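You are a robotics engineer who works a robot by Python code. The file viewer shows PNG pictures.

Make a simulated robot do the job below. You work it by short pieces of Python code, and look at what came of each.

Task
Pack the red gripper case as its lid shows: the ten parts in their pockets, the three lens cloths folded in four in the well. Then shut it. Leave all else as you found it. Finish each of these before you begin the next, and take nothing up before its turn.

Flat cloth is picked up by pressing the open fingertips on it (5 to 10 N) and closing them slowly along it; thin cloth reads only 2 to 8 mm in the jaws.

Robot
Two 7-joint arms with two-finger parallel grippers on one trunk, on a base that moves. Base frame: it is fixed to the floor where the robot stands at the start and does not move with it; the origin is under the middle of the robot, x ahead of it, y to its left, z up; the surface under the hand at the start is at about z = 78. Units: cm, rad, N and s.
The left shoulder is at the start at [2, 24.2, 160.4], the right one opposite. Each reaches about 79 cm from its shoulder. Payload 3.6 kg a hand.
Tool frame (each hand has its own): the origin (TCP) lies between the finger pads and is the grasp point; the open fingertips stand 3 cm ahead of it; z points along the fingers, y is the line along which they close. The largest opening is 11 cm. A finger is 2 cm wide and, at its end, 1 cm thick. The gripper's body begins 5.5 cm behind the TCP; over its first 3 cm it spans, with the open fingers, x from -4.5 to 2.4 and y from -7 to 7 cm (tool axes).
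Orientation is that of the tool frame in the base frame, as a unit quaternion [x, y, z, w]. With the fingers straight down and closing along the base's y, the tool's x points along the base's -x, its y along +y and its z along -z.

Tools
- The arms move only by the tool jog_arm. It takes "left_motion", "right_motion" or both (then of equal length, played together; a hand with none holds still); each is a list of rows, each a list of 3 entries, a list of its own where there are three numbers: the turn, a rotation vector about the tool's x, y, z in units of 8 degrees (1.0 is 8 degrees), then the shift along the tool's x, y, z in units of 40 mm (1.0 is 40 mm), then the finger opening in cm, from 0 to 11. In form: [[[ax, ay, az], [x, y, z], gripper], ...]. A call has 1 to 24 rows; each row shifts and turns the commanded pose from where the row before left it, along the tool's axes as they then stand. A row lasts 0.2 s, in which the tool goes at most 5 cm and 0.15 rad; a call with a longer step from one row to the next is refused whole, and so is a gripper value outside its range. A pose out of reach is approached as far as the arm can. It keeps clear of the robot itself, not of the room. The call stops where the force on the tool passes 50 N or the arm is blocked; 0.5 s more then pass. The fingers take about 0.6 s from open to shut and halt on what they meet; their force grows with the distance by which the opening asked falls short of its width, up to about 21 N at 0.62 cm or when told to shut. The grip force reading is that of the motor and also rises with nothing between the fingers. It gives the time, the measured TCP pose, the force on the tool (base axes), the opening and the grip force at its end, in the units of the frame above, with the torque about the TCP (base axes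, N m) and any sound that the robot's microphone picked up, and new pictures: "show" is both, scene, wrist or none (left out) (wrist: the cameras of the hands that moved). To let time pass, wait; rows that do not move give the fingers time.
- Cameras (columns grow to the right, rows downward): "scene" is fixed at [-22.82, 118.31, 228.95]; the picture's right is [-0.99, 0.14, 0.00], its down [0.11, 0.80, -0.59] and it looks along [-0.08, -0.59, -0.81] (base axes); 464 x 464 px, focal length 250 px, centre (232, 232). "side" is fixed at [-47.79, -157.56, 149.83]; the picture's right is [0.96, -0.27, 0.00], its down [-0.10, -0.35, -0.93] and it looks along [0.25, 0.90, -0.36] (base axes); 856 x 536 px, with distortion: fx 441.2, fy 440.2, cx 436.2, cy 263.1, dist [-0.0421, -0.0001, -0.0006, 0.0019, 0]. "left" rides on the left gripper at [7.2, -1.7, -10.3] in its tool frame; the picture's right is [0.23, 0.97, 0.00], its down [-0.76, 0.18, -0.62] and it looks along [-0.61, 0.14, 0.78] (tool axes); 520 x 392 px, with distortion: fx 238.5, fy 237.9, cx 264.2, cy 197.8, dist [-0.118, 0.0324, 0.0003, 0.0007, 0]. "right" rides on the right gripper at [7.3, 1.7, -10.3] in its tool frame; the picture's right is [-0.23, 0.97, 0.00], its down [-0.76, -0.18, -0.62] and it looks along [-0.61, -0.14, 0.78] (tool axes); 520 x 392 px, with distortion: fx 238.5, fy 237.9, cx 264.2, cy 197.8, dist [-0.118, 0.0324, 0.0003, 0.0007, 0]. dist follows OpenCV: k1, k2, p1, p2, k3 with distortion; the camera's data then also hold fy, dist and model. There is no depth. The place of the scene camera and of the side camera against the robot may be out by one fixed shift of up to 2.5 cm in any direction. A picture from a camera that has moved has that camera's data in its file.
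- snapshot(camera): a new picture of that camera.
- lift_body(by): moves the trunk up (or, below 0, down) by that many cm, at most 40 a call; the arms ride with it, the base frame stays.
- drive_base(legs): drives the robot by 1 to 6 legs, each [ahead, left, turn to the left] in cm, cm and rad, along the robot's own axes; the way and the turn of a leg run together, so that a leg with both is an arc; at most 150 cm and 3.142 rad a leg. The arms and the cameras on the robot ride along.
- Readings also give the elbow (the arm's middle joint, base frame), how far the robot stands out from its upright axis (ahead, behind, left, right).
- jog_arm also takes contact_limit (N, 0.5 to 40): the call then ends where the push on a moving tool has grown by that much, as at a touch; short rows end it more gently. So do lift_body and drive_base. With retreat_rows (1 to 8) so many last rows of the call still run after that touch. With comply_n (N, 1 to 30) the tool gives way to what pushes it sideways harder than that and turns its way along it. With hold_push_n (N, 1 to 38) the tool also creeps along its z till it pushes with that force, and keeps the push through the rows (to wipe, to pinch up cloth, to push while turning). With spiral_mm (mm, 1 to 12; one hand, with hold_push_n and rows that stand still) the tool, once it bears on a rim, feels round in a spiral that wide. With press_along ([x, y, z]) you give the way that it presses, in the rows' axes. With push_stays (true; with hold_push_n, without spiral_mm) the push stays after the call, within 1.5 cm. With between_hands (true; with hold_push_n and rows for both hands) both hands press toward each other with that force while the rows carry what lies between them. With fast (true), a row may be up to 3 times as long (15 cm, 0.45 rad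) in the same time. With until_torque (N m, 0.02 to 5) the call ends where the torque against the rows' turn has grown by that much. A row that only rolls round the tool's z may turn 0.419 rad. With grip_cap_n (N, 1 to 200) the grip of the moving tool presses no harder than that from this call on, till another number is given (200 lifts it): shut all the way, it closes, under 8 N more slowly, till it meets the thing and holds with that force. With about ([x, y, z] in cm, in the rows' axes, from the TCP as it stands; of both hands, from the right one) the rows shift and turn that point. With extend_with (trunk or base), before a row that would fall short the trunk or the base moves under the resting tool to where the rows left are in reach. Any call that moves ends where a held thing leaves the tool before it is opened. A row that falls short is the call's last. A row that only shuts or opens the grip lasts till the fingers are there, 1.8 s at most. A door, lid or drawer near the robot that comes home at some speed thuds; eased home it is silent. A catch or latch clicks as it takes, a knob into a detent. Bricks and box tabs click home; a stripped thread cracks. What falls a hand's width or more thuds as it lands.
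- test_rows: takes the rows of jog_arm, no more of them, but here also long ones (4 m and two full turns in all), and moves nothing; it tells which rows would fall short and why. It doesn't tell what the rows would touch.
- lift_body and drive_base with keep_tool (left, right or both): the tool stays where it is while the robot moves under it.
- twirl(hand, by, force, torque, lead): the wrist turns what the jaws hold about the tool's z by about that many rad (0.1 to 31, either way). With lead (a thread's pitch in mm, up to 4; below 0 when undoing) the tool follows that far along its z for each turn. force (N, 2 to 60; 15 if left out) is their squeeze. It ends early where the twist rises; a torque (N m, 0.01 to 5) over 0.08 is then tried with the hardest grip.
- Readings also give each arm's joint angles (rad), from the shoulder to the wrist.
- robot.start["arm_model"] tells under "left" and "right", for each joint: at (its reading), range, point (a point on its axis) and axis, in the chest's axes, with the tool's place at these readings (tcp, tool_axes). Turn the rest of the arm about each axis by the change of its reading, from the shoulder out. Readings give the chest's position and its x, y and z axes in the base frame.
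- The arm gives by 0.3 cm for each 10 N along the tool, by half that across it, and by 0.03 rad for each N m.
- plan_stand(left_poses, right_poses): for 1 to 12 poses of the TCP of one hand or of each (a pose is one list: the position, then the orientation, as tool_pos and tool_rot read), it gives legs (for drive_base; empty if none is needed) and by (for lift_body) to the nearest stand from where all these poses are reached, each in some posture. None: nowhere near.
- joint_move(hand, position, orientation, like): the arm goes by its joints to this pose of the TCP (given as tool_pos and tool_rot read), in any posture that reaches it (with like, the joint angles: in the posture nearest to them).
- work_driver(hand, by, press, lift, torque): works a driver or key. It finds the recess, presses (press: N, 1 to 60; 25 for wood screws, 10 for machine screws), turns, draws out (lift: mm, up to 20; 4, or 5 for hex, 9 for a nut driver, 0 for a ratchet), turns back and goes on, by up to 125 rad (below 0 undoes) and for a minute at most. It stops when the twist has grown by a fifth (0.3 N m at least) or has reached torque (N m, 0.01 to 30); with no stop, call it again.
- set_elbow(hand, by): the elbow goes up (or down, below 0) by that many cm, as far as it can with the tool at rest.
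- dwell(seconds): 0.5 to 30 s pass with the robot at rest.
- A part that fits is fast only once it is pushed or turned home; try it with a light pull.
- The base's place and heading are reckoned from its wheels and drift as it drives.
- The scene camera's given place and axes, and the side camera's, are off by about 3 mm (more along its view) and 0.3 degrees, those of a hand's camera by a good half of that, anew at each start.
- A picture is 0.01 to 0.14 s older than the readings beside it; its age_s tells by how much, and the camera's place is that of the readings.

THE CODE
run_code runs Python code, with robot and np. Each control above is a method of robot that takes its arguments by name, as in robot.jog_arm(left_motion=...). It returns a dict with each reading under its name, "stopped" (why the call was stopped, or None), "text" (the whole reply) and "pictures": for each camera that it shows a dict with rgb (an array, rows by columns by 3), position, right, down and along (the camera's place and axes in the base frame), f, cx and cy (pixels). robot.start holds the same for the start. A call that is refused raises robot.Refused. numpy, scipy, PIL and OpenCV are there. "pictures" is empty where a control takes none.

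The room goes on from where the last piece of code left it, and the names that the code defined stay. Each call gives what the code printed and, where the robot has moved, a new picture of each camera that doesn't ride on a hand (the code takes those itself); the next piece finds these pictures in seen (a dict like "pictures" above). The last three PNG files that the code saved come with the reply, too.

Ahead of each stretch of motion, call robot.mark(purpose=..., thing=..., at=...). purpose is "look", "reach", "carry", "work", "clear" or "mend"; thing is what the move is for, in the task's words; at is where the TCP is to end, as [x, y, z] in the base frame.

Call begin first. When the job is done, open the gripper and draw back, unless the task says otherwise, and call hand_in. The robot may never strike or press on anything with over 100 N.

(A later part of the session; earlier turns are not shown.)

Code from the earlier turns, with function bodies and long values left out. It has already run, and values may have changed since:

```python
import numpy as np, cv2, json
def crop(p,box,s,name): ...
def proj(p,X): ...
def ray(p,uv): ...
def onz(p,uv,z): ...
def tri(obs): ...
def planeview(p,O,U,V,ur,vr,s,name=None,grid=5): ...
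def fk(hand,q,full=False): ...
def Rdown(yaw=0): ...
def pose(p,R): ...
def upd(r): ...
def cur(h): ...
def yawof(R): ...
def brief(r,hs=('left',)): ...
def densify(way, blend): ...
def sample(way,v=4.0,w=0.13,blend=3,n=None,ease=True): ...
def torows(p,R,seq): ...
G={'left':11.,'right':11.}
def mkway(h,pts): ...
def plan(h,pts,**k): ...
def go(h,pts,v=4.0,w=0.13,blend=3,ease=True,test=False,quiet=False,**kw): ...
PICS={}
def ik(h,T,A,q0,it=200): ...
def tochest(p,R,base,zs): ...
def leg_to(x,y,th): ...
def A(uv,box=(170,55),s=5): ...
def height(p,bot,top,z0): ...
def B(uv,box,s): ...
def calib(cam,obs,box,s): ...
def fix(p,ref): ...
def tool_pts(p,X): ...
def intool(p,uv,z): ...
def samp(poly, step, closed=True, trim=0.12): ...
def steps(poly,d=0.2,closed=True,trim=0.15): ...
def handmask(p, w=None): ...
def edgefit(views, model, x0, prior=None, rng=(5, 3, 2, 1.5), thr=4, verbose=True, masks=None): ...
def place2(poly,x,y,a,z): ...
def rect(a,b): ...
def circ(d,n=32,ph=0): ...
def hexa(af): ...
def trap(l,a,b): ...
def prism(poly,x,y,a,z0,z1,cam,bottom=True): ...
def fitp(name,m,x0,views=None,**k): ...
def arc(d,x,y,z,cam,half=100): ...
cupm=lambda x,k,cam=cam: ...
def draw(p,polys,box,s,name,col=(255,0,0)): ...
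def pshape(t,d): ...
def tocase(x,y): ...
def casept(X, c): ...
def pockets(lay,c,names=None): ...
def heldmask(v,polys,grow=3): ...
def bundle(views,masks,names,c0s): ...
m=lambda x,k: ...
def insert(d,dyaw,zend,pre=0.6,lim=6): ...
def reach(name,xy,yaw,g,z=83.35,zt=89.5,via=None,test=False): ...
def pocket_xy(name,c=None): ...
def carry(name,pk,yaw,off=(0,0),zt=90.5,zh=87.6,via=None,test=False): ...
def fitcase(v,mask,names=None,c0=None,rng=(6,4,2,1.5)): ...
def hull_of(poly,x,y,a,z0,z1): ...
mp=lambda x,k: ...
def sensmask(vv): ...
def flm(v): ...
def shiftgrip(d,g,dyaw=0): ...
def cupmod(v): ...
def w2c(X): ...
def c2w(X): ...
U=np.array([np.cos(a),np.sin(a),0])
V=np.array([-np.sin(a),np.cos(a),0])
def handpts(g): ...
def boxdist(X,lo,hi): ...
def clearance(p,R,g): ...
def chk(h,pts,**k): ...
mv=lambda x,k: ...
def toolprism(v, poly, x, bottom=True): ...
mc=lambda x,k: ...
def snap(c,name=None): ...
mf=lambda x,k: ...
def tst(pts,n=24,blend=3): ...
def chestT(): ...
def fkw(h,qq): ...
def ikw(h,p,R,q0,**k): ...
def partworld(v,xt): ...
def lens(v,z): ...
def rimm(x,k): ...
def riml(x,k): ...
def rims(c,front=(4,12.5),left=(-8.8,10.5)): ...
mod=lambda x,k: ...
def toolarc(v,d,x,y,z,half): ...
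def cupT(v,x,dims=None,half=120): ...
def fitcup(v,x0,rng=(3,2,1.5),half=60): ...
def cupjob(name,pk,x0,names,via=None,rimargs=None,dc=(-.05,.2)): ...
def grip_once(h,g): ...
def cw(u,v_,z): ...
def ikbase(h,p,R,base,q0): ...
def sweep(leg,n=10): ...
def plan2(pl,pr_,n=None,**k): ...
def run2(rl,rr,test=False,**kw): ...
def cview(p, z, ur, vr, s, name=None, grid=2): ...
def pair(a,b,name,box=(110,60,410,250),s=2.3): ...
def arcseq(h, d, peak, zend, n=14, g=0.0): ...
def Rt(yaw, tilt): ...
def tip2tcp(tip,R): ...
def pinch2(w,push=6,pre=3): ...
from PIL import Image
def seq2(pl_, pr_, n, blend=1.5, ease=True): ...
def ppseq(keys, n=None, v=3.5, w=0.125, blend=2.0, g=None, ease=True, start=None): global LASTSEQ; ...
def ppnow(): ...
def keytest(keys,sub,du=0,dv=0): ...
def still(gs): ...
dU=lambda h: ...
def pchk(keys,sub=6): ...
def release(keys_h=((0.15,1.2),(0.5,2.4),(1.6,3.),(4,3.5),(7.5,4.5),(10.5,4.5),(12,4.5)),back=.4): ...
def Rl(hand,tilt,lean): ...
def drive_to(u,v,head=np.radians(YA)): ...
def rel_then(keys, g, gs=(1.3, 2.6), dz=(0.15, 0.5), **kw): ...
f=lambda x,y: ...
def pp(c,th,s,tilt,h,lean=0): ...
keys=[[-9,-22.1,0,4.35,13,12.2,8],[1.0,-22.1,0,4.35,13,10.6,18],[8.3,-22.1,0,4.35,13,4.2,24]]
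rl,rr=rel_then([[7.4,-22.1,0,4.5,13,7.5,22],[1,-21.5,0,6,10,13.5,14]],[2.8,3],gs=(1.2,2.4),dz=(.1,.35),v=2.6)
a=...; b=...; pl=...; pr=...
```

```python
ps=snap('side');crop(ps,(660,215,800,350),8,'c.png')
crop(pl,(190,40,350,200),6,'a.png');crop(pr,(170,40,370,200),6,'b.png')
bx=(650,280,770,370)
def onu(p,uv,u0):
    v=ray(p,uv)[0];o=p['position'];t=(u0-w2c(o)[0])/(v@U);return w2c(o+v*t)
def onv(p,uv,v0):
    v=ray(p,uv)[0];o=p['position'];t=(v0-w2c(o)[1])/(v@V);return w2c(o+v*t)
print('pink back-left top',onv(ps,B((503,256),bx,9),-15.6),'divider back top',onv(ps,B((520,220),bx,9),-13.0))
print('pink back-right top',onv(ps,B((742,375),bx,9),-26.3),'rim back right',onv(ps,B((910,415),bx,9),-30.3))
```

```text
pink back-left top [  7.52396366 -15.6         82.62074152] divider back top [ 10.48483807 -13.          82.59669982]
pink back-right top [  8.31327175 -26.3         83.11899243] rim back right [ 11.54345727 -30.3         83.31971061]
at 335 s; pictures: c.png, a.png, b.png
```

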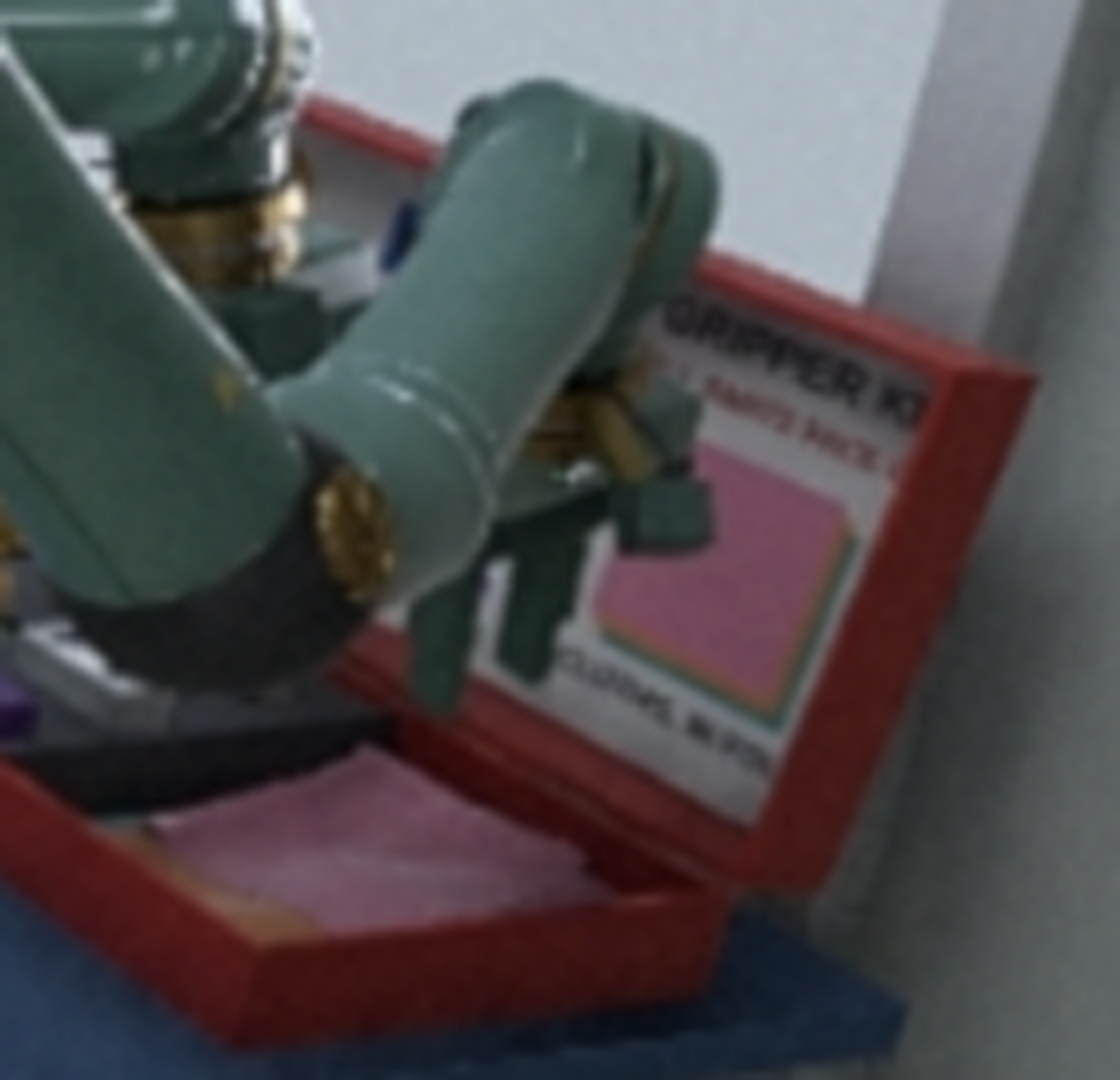

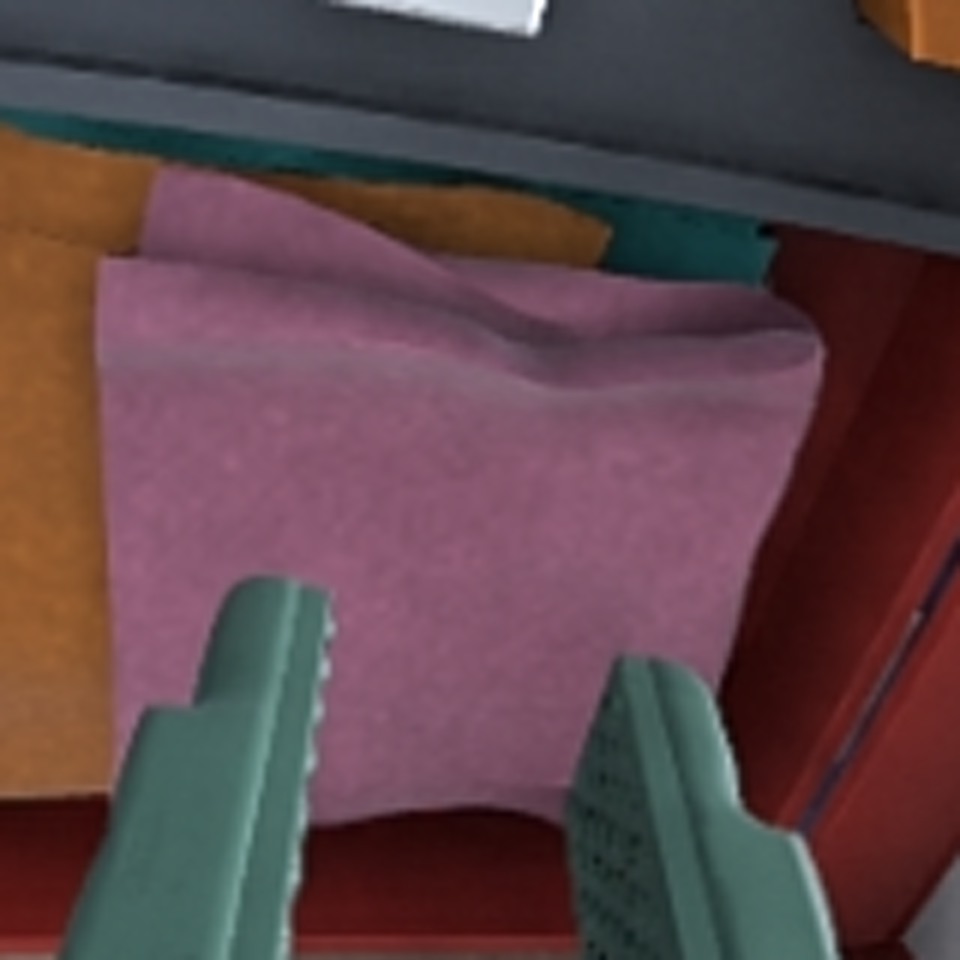

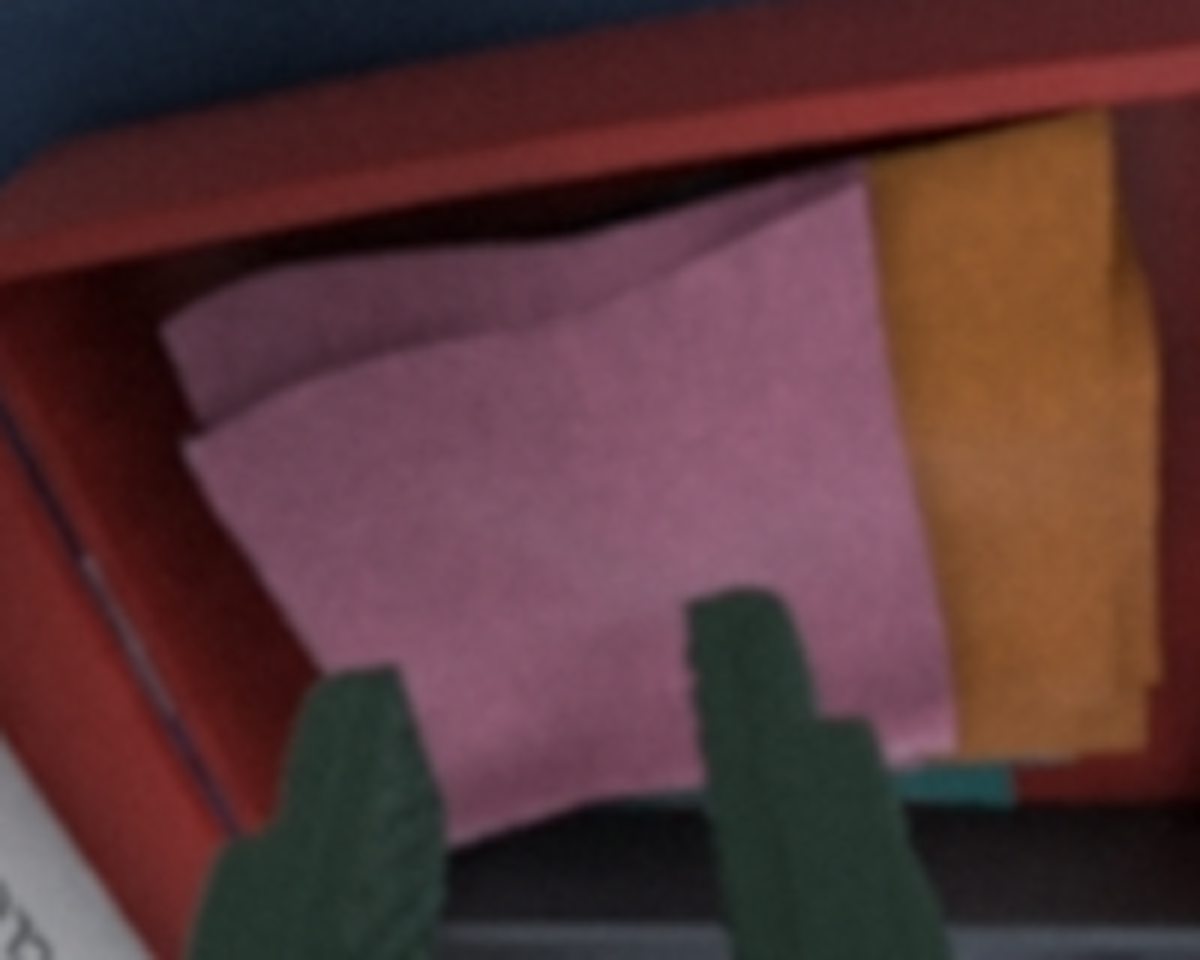

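```python
p0=PICS['side_hang'];bx=(700,215,760,255);crop(p0,bx,18,'a.png')
crop(PICS['scene_hang'],(40,145,90,205),16,'b.png')
```

```text
at 335 s; pictures: a.png, b.png
```

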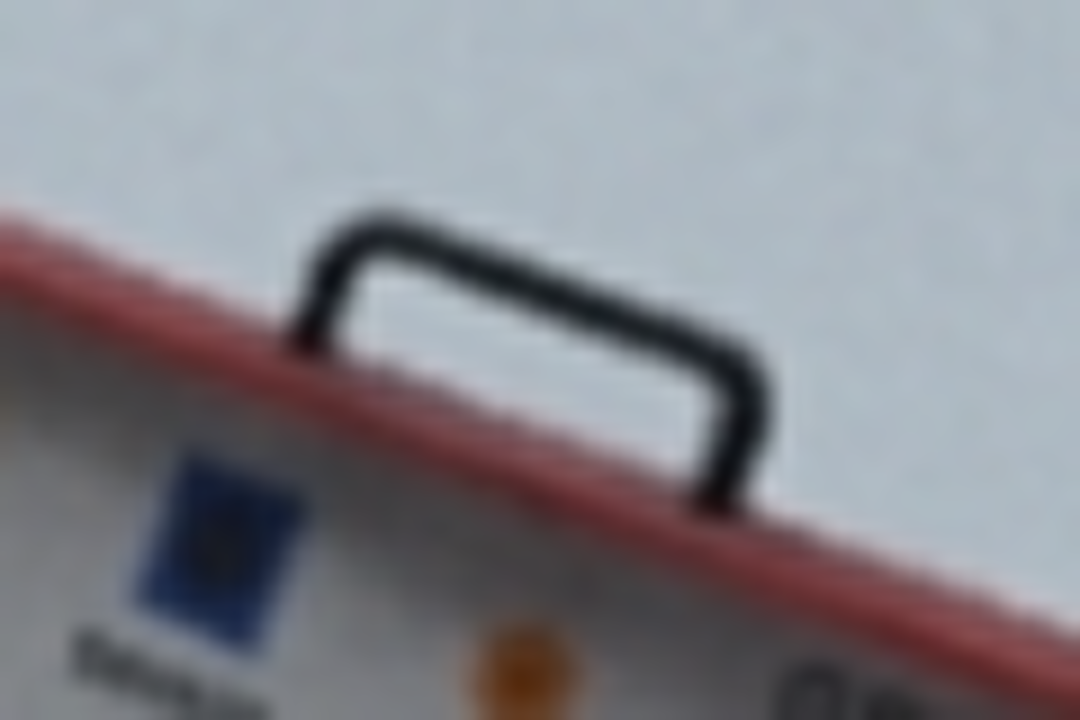

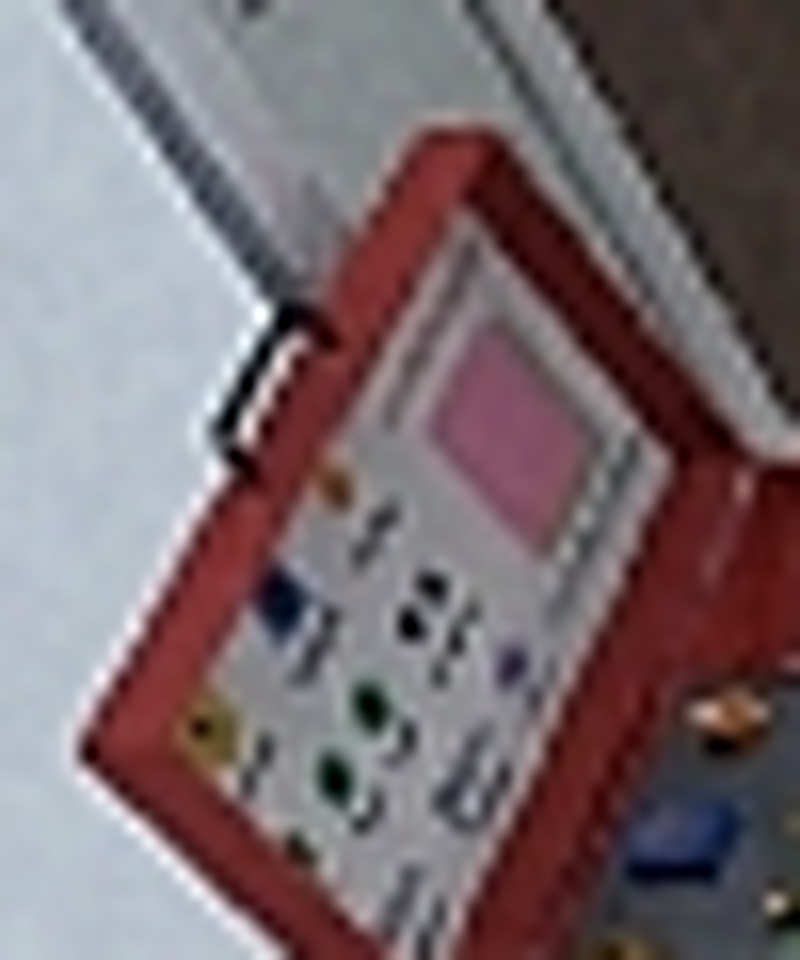

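```python
sc0=PICS['scene_hang'];b2=(40,145,90,205)
for nm,a_,b_ in(('foot L',(308,352),(250,470)),('foot R',(716,508),(328,340)),('bar mid',(555,292),(252,372))):
    X,e=tri([(p0,B(a_,bx,18)),(sc0,B(b_,b2,16))]);print(nm,np.round(w2c(X),2),e)
print(onv(p0,B((555,292),bx,18),-8.2),onv(p0,B((505,427),bx,18),-8.2))
HG=np.array([12.9,83.2])
def lidpt(al,nn,ang):
    a=np.radians(ang);return HG+al*np.array([-np.cos(a),np.sin(a)])+nn*np.array([np.sin(a),np.cos(a)])
print(lidpt(25.4,2,97.6),lidpt(25.4,2,0))
def lidpose(ang,pitch,al=25.4,nn=2.,depth=1.4,v=-8.5):
    q=lidpt(al,nn,ang);R=Rl('left',0,pitch);return cw(q[0],v,q[1])+(depth-3)*R[:,2],R
for p1,p2 in((45,45),(42,52),(48,55)):
    P=[lidpose(a,p2+(p1-p2)*a/97.6) for a in np.linspace(97.6,-2,9)]
    pre=(P[0][0]-8*P[0][1][:,2],P[0][1])
    seq=[(cw(-2,-10,108),Rl('left',4,30),3)]+[(q,R,3) for q,R in [pre]+P]
    pr0,Rr0=cur('right');sr=[(tip2tcp(cw(-22,-36,77.92+15),Rt(90,0)),Rt(90,0),3)]*len(seq)
    run2(torows(*cur('left'),seq),torows(pr0,Rr0,sr),test=True)
```

```text
foot L [ 17.31  -3.1  104.86] [array([ 0.6, -0.5]), array([0.3, 0.3])]
foot R [ 17.51 -12.86 104.66] [array([ 0.1, -0.1]), array([0., 0.])]
bar mid [ 17.91  -7.67 107.16] [array([-0.2,  0.2]), array([-0.1, -0.1])]
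[ 17.44895895  -8.2        107.42688602] [ 17.05049     -8.2        104.75837038]
[ 18.24174339 108.11236194] [-12.5  85.2]
11 every row is in reach
11 every row is in reach
11 every row is in reach
at 335 s; pictures: scene, side
```

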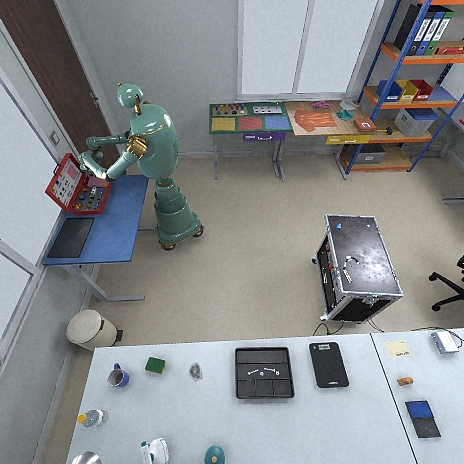

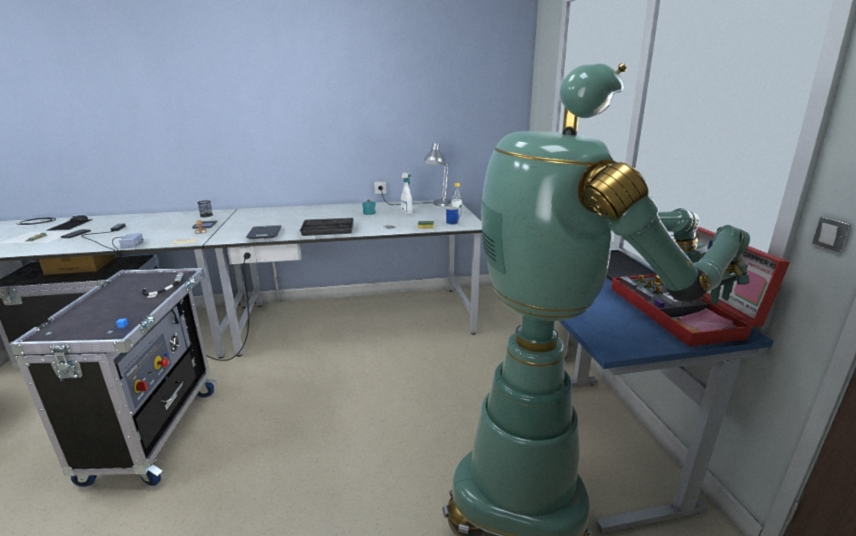

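```python
R40=Rl('left',0,40);bar=cw(18.3,-8.4,107.5)
pre=bar-(9+3)*R40[:,2]
Rm=Rl('left',4,26);pm=tip2tcp(cw(2.5,-10.5,104),Rm)
Rr1=Rt(90,0);pRr=tip2tcp(cw(-21,-35,77.92+16),Rr1)
pl_=[(pm,Rm,2.4)];pr_=[(tip2tcp(cw(-10,-32,77.92+17),Rl('right',4,6)),Rl('right',4,6),3)]
rl,rr=seq2(pl_,pr_,6)
chk('left',pl_+[(pre,R40,2.4)])
if run2(rl,rr,test=True):
    robot.mark(purpose='reach',thing='lid of the red gripper case (handle)',at=list(bar-2*R40[:,2]))
    run2(rl,rr)
    l1=snap('left','lid1');r1=snap('right','lid1r')
    rl,rr=seq2([(pre+[0,0,-1]-2*U,R40,2.4),(pre,R40,2.4)],[(pRr+2*U,Rr1,3),(pRr,Rr1,3)],7)
    if run2(rl,rr,test=True): run2(rl,rr)
    l2=snap('left','lid2');r2=snap('right','lid2r')
    Image.fromarray(np.concatenate([l1['rgb'],l2['rgb']],1)).resize((1820,686),Image.LANCZOS).save('a.png')
    cview(l1,83,(-13,15),(-32,16),30,'b.png',0)
```

```text
lid 7.6 at [ 77.1 -47.6 111.8] wall 8.8
6 every row is in reach
t=336.6 stop=None | left p=[ 72.27 -48.18 106.73] yaw=-97.4 z=[ 0.424 -0.113 -0.898] F=[0.4, -0.1, -0.1] w=2.51 g=0.0 el=[48.5, -23.6, 114.3] q=[ 1.    0.31 -0.89  1.61  1.28 -2.   -0.05]| right p=[ 58.71 -68.78  97.91] yaw=84.8 z=[ 0.112  0.061 -0.992] F=[0.4, 0.4, 0.0] w=2.81 g=0.1 el=[34.29, -84.6, 105.31] q=[ 0.58  0.25 -0.6   1.81  1.53 -2.52  0.16] ["left joints allow a turn about the tool's z of: [2.967, -3.665]", "right joints allow a turn about the tool's z of: [2.967, -3.142]", 'stops so far: 1']
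7 every row is in reach
t=338.4 stop=None | left p=[ 81.66 -47.17 116.76] yaw=-95.3 z=[ 0.645 -0.058 -0.762] F=[0.4, -0.4, 0.2] w=2.51 g=0.1 el=[51.7, -26.01, 120.2] q=[ 1.23  0.25 -0.87  1.37  1.08 -1.84 -0.25]| right p=[ 47.67 -70.58  96.87] yaw=84.4 z=[-0.001  0.001 -1.   ] F=[0.3, 0.2, 0.0] w=2.81 g=0.1 el=[31.9, -93.7, 108.49] q=[ 0.62  0.59 -0.93  2.14  1.78 -2.44  0.52] ["left joints allow a turn about the tool's z of: [2.793, -4.014]", "right joints allow a turn about the tool's z of: [2.443, -3.665]", 'stops so far: 1']
at 338 s; pictures: scene, side, a.png, b.png
```

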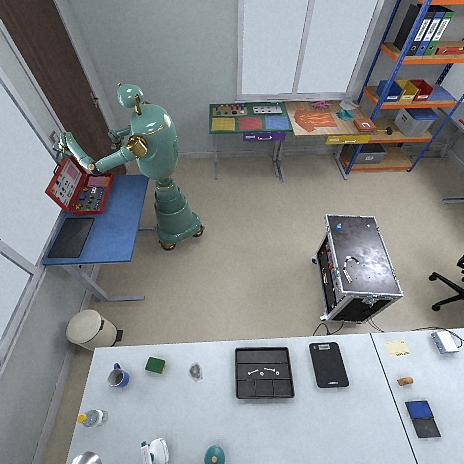

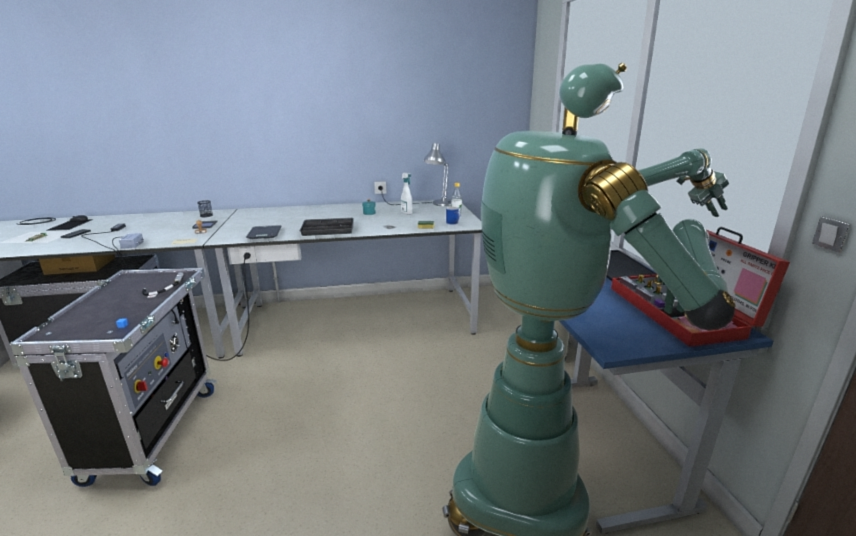

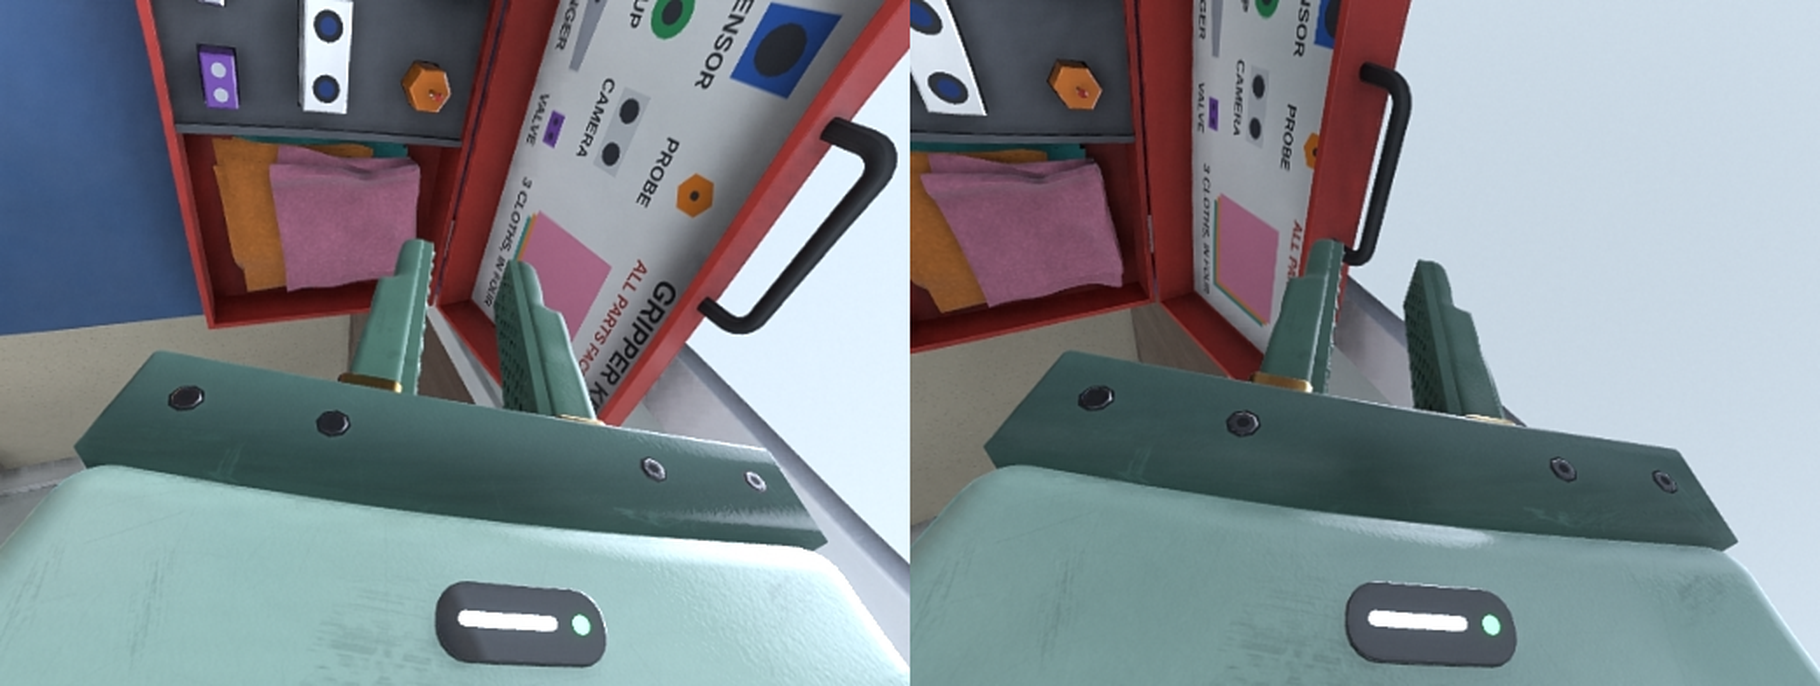

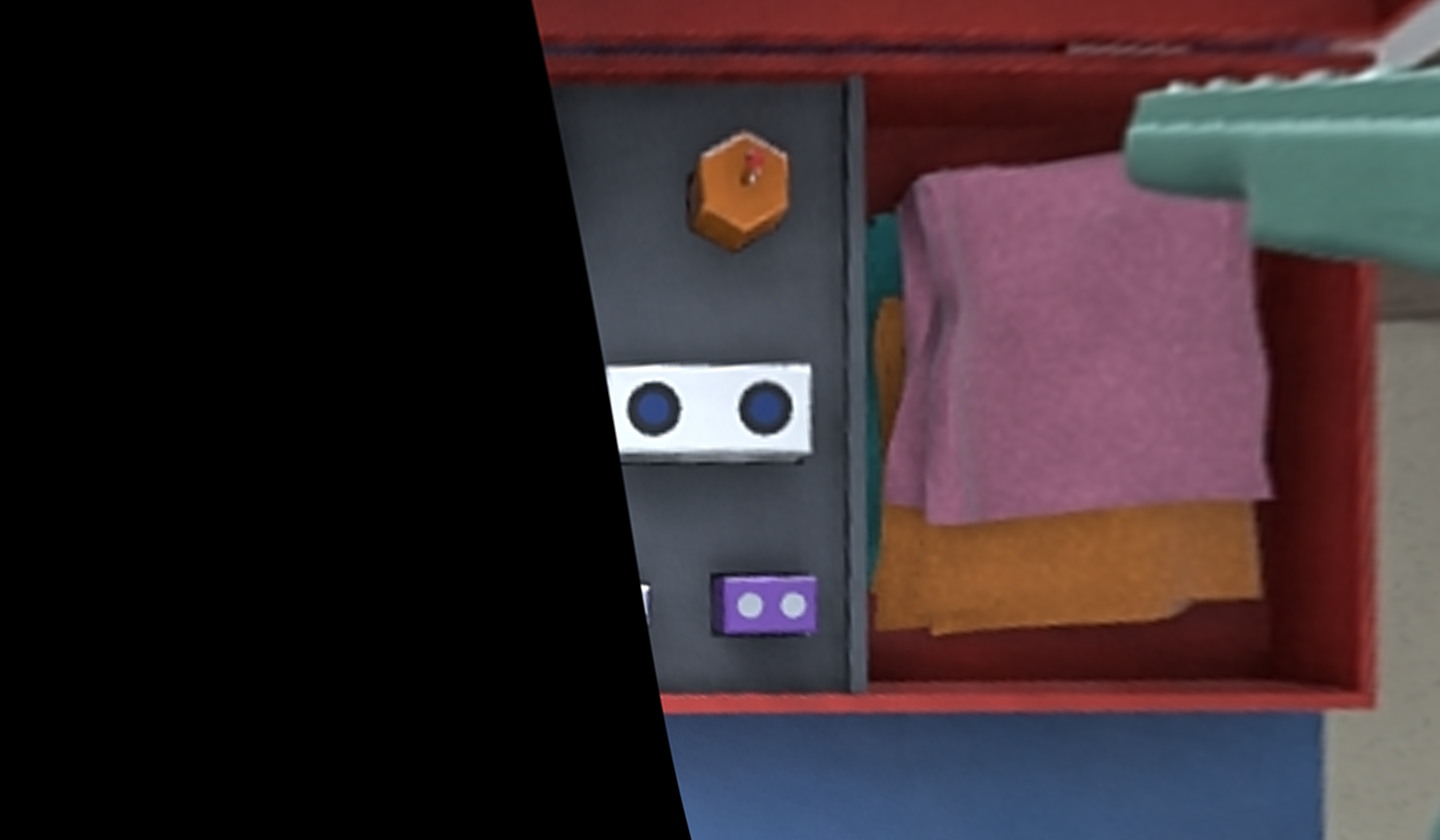

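```python
g=lambda x,y:(np.array([x,y])+.5)/1.75-.5
def line2d(p,uvs):
    # a line along v: its rays, seen along v
    o=w2c(p['position']);D=[]
    for uv in uvs:
        d=ray(p,uv)[0];D.append(np.arctan2(d[2],d@U))
    return o[[0,2]],np.mean(D),np.degrees(np.ptp(D))
def cross2(L):
    A=np.zeros((2,2));b=np.zeros(2)
    for o,a,_ in L:
        d=np.array([np.cos(a),np.sin(a)]);M=np.eye(2)-np.outer(d,d);A+=M;b+=M@o
    return np.linalg.solve(A,b),[round(l[2],2) for l in L]
print('bar',cross2([line2d(l1,[g(868,183),g(815,246),g(768,302)]),line2d(l2,[g(490,120),g(474,180),g(458,238)])]))
for nm,a_,b_ in(('foot L',(830,130),(456,71)),('foot R',(704,307),(438,256))):
    X,e=tri([(l1,g(*a_)),(l2,g(*b_))]);print(nm,np.round(w2c(X),2),e)
crop(l1,(380,40,520,210),6,'a.png');crop(l2,(200,0,340,170),6,'b.png')
a=cview(l1,83.0,(9,16),(-22,-4),60,None,1);b=cview(l2,83.0,(9,16),(-22,-4),60,None,1);c=cview(l1,83.0,(-12,-6),(-22,-4),60,None,1)
Image.fromarray(np.concatenate([a,b,c],0)).save('c.png');print(w2c(l1['position']),w2c(l2['position']))
```

```text
bar (array([ 18.82720451, 107.3667756 ]), [np.float64(0.04), np.float64(0.3)])
foot L [ 18.17  -2.75 104.9 ] [array([ 0.6, -1. ]), array([-0.1,  0.9])]
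foot R [ 20.65 -14.08 103.98] [array([-0.5,  1.1]), array([ 0.2, -1.1])]
[ -4.62752859  -2.33641333 114.81628221] [  2.37530629  -1.20640679 123.50595406]
at 338 s; pictures: a.png, b.png, c.png
```

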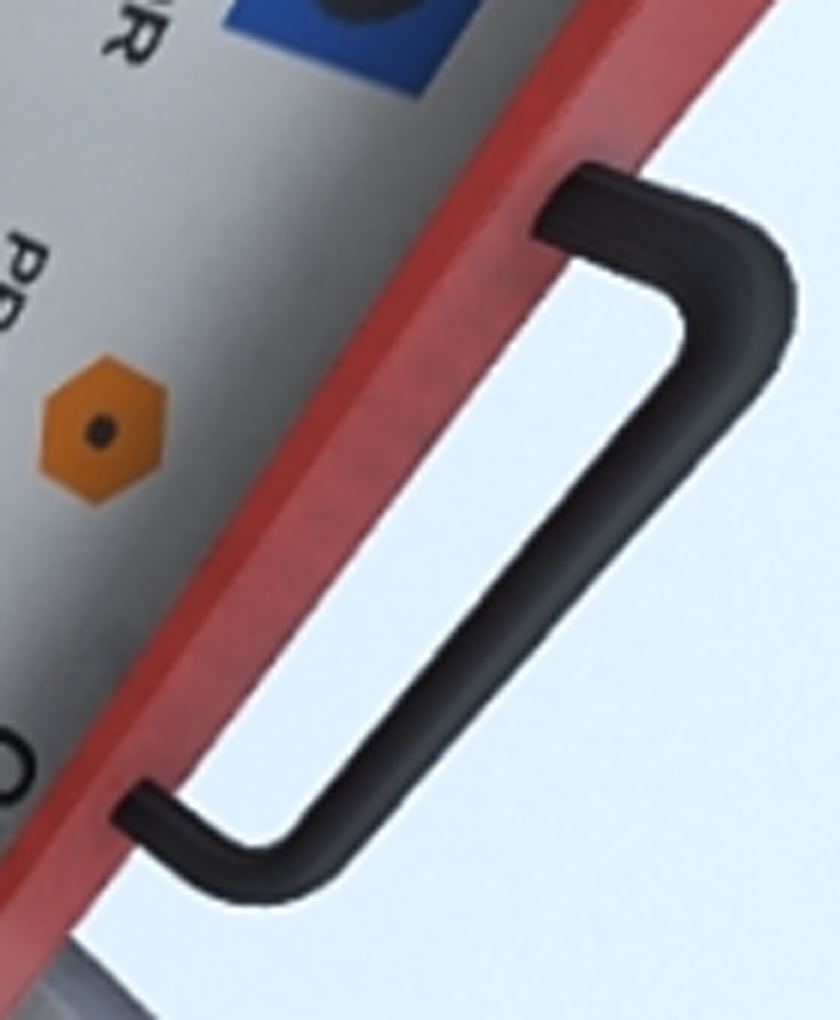

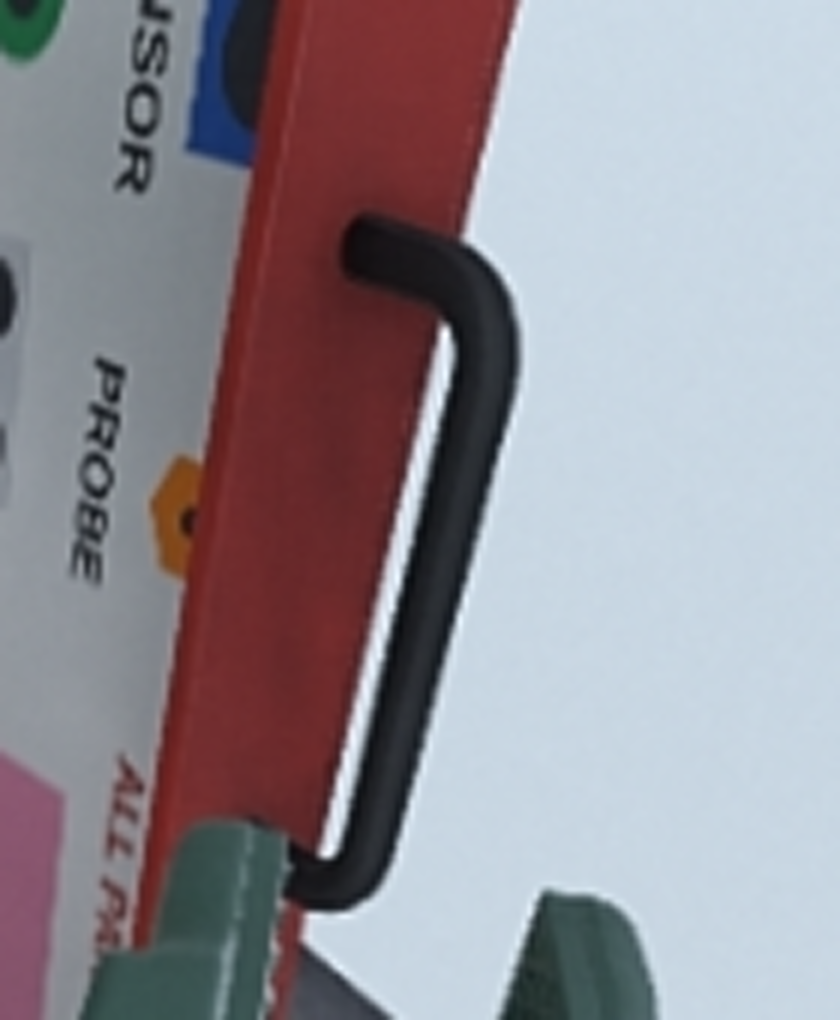

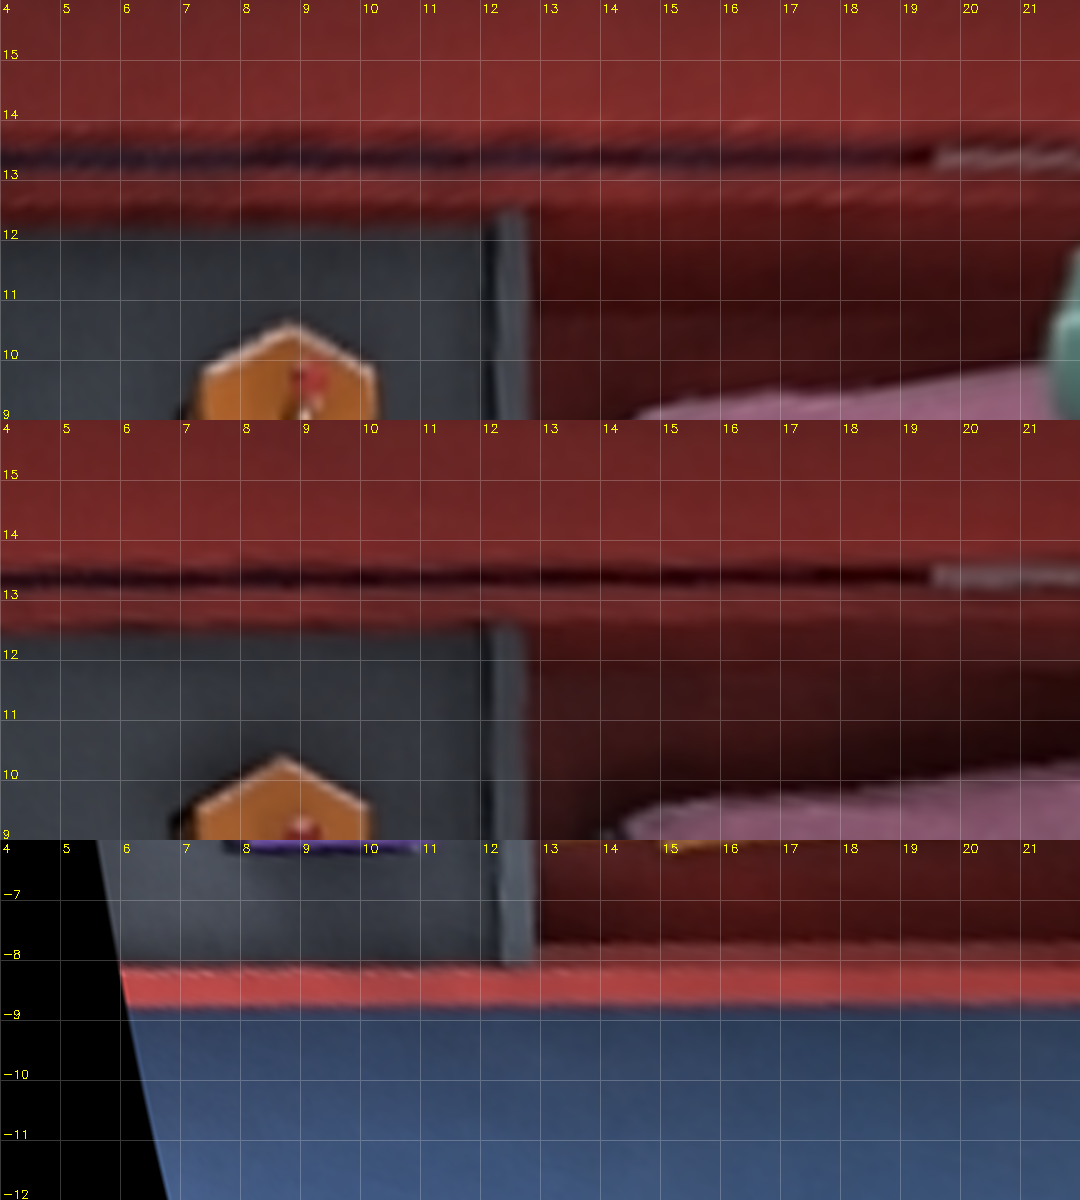

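```python
A1=lambda x,y:B((x,y),(380,40),6);A2=lambda x,y:B((x,y),(200,0),6)
barp,_=cross2([line2d(l1,[A1(672,420),A1(510,612),A1(360,800)]),line2d(l2,[A2(478,420),A2(428,610),A2(378,800)])]);print('bar',barp,_)
e1,_=cross2([line2d(l1,[A1(642,0),A1(60,845)]),line2d(l2,[A2(305,0),A2(175,780)])]);print('front wall, rim edge',e1,_)
e2,_=cross2([line2d(l1,[A1(773,0),A1(400,470),A1(70,930)]),line2d(l2,[A2(520,0),A2(425,395),A2(335,780)])]);print('front wall, top edge',e2,_)
HG=np.array([13.35,83.1])
for q in(barp,e1,e2):
    d=q-HG;print(np.linalg.norm(d),np.degrees(np.arctan2(d[1],-d[0])))
print(np.degrees(np.arctan2(*(e2-e1)[::-1])),np.linalg.norm(e2-e1))
for nm,p_,uv in(('L',l1,A1(565,200)),('R',l1,A1(128,800))): print(nm,onu(p_,uv,18.4))
```

```text
bar [ 18.7738386  107.42412889] [np.float64(0.22), np.float64(0.16)]
front wall, rim edge [ 16.20119939 105.09871727] [np.float64(0.3), np.float64(0.13)]
front wall, top edge [ 20.69781328 104.23302382] [np.float64(0.33), np.float64(0.06)]
24.921502192040233 102.57027486222992
22.182716237657317 97.38479781673746
22.373981666104697 109.17222675636913
-10.897322876531174 4.579187878732741
L [ 18.4         -2.76589985 104.73536066]
R [ 18.4        -12.80490899 104.67151265]
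at 338 s; pictures: none, as the robot has not moved
```

```python
bar=cw(barp[0],-7.8,barp[1]);z_=R40[:,2]
go('left',[(bar-(3+3.5)*z_,R40,2.1),(bar-(3+1.2)*z_,R40,2.1)],v=2,blend=1)
l3=snap('left','lid3')
im=cv2.resize(np.ascontiguousarray(l3['rgb'][0:260,170:400]),None,fx=4,fy=4,interpolation=cv2.INTER_CUBIC)
for v in np.arange(-12,-3.5,1):
    q=(proj(l3,cw(barp[0],v,barp[1]))-[170,0]+.5)*4-.5;cv2.circle(im,(int(q[0]),int(q[1])),3,(255,255,0),-1)
Image.fromarray(im).save('a.png')
```

```text
t=340.0 stop=None | left p=[ 87.3  -47.06 110.54] yaw=-95.8 z=[ 0.639 -0.064 -0.767] F=[0.3, -0.2, 0.1] w=2.20 g=0.0 el=[52.01, -29.0, 120.71] q=[ 1.25  0.15 -0.92  0.97  0.92 -1.44 -0.52] ["left joints allow a turn about the tool's z of: [2.618, -4.189]", 'stops so far: 1']
at 340 s; pictures: scene, side, a.png
```

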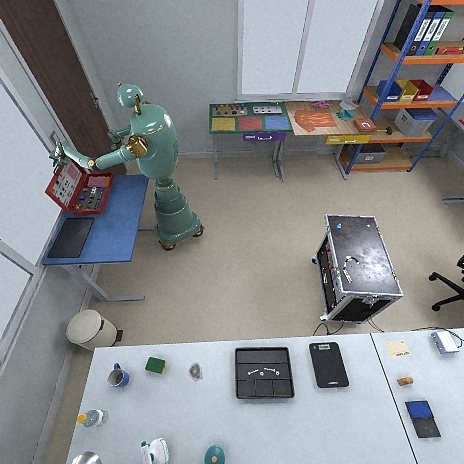

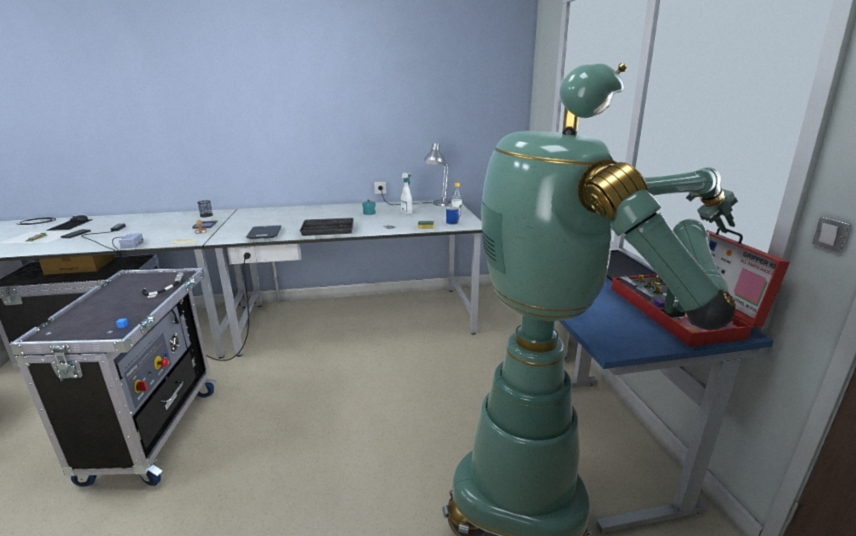

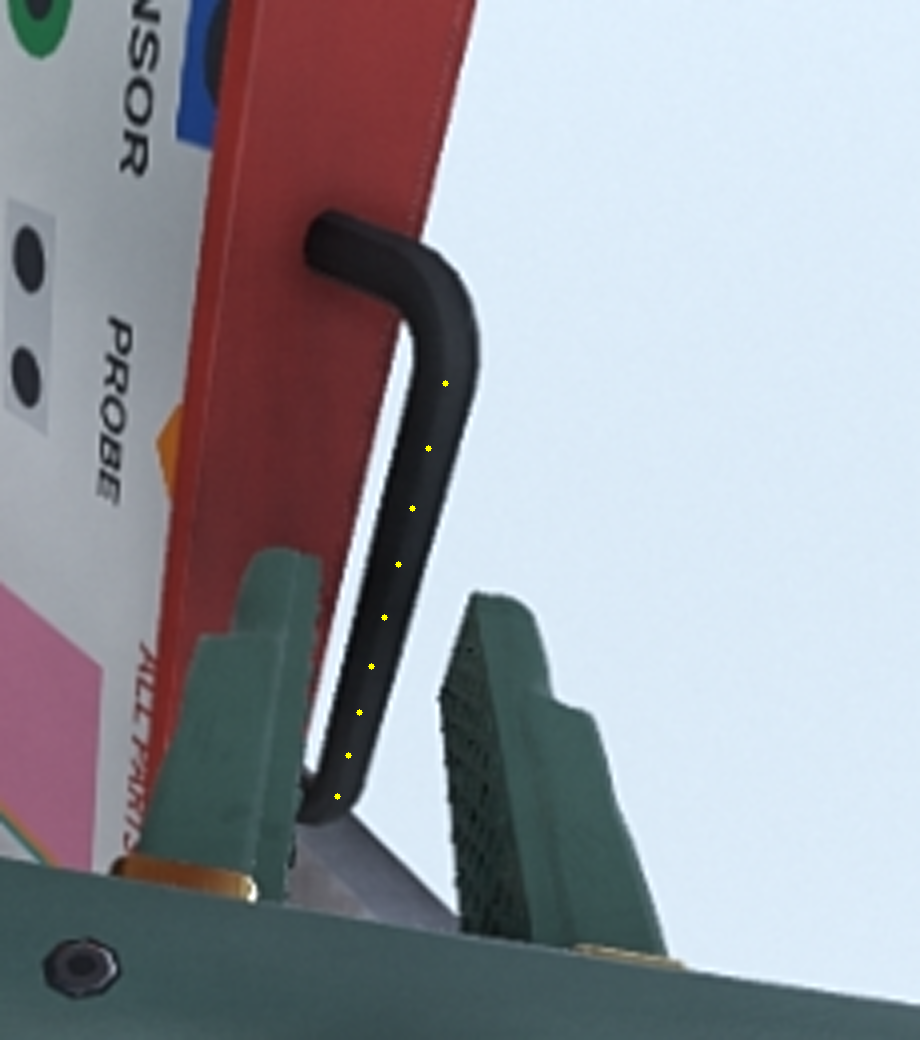

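```python
r=go('left',[(bar-(3-1.1)*z_,R40,2.1)],v=.9,contact_limit=6)
if not r['stopped']:
    r=upd(robot.jog_arm(left_motion=still([0]),grip_cap_n=9));G['left']=0.;brief(r)
l3=snap('left');crop(l3,(170,0,400,260),4,'a.png')
```

```text
t=341.3 stop=None | left p=[ 88.78 -47.23 108.85] yaw=-95.3 z=[ 0.639 -0.059 -0.767] F=[0.3, -0.2, 0.2] w=2.20 g=0.0 el=[52.1, -30.79, 121.29] q=[ 1.27  0.1  -0.94  0.8   0.89 -1.32 -0.59] ["left joints allow a turn about the tool's z of: [2.443, -4.189]", 'stops so far: 1']
t=342.5 stop=None | left p=[ 88.74 -47.22 108.83] yaw=-95.4 z=[ 0.641 -0.057 -0.765] F=[-2.9, 0.3, -0.4] w=0.99 g=8.7 el=[52.1, -30.72, 121.21] q=[ 1.27  0.1  -0.94  0.81  0.89 -1.32 -0.59] ["left joints allow a turn about the tool's z of: [2.443, -4.189]", 'stops so far: 1']
at 343 s; pictures: scene, side, a.png
```

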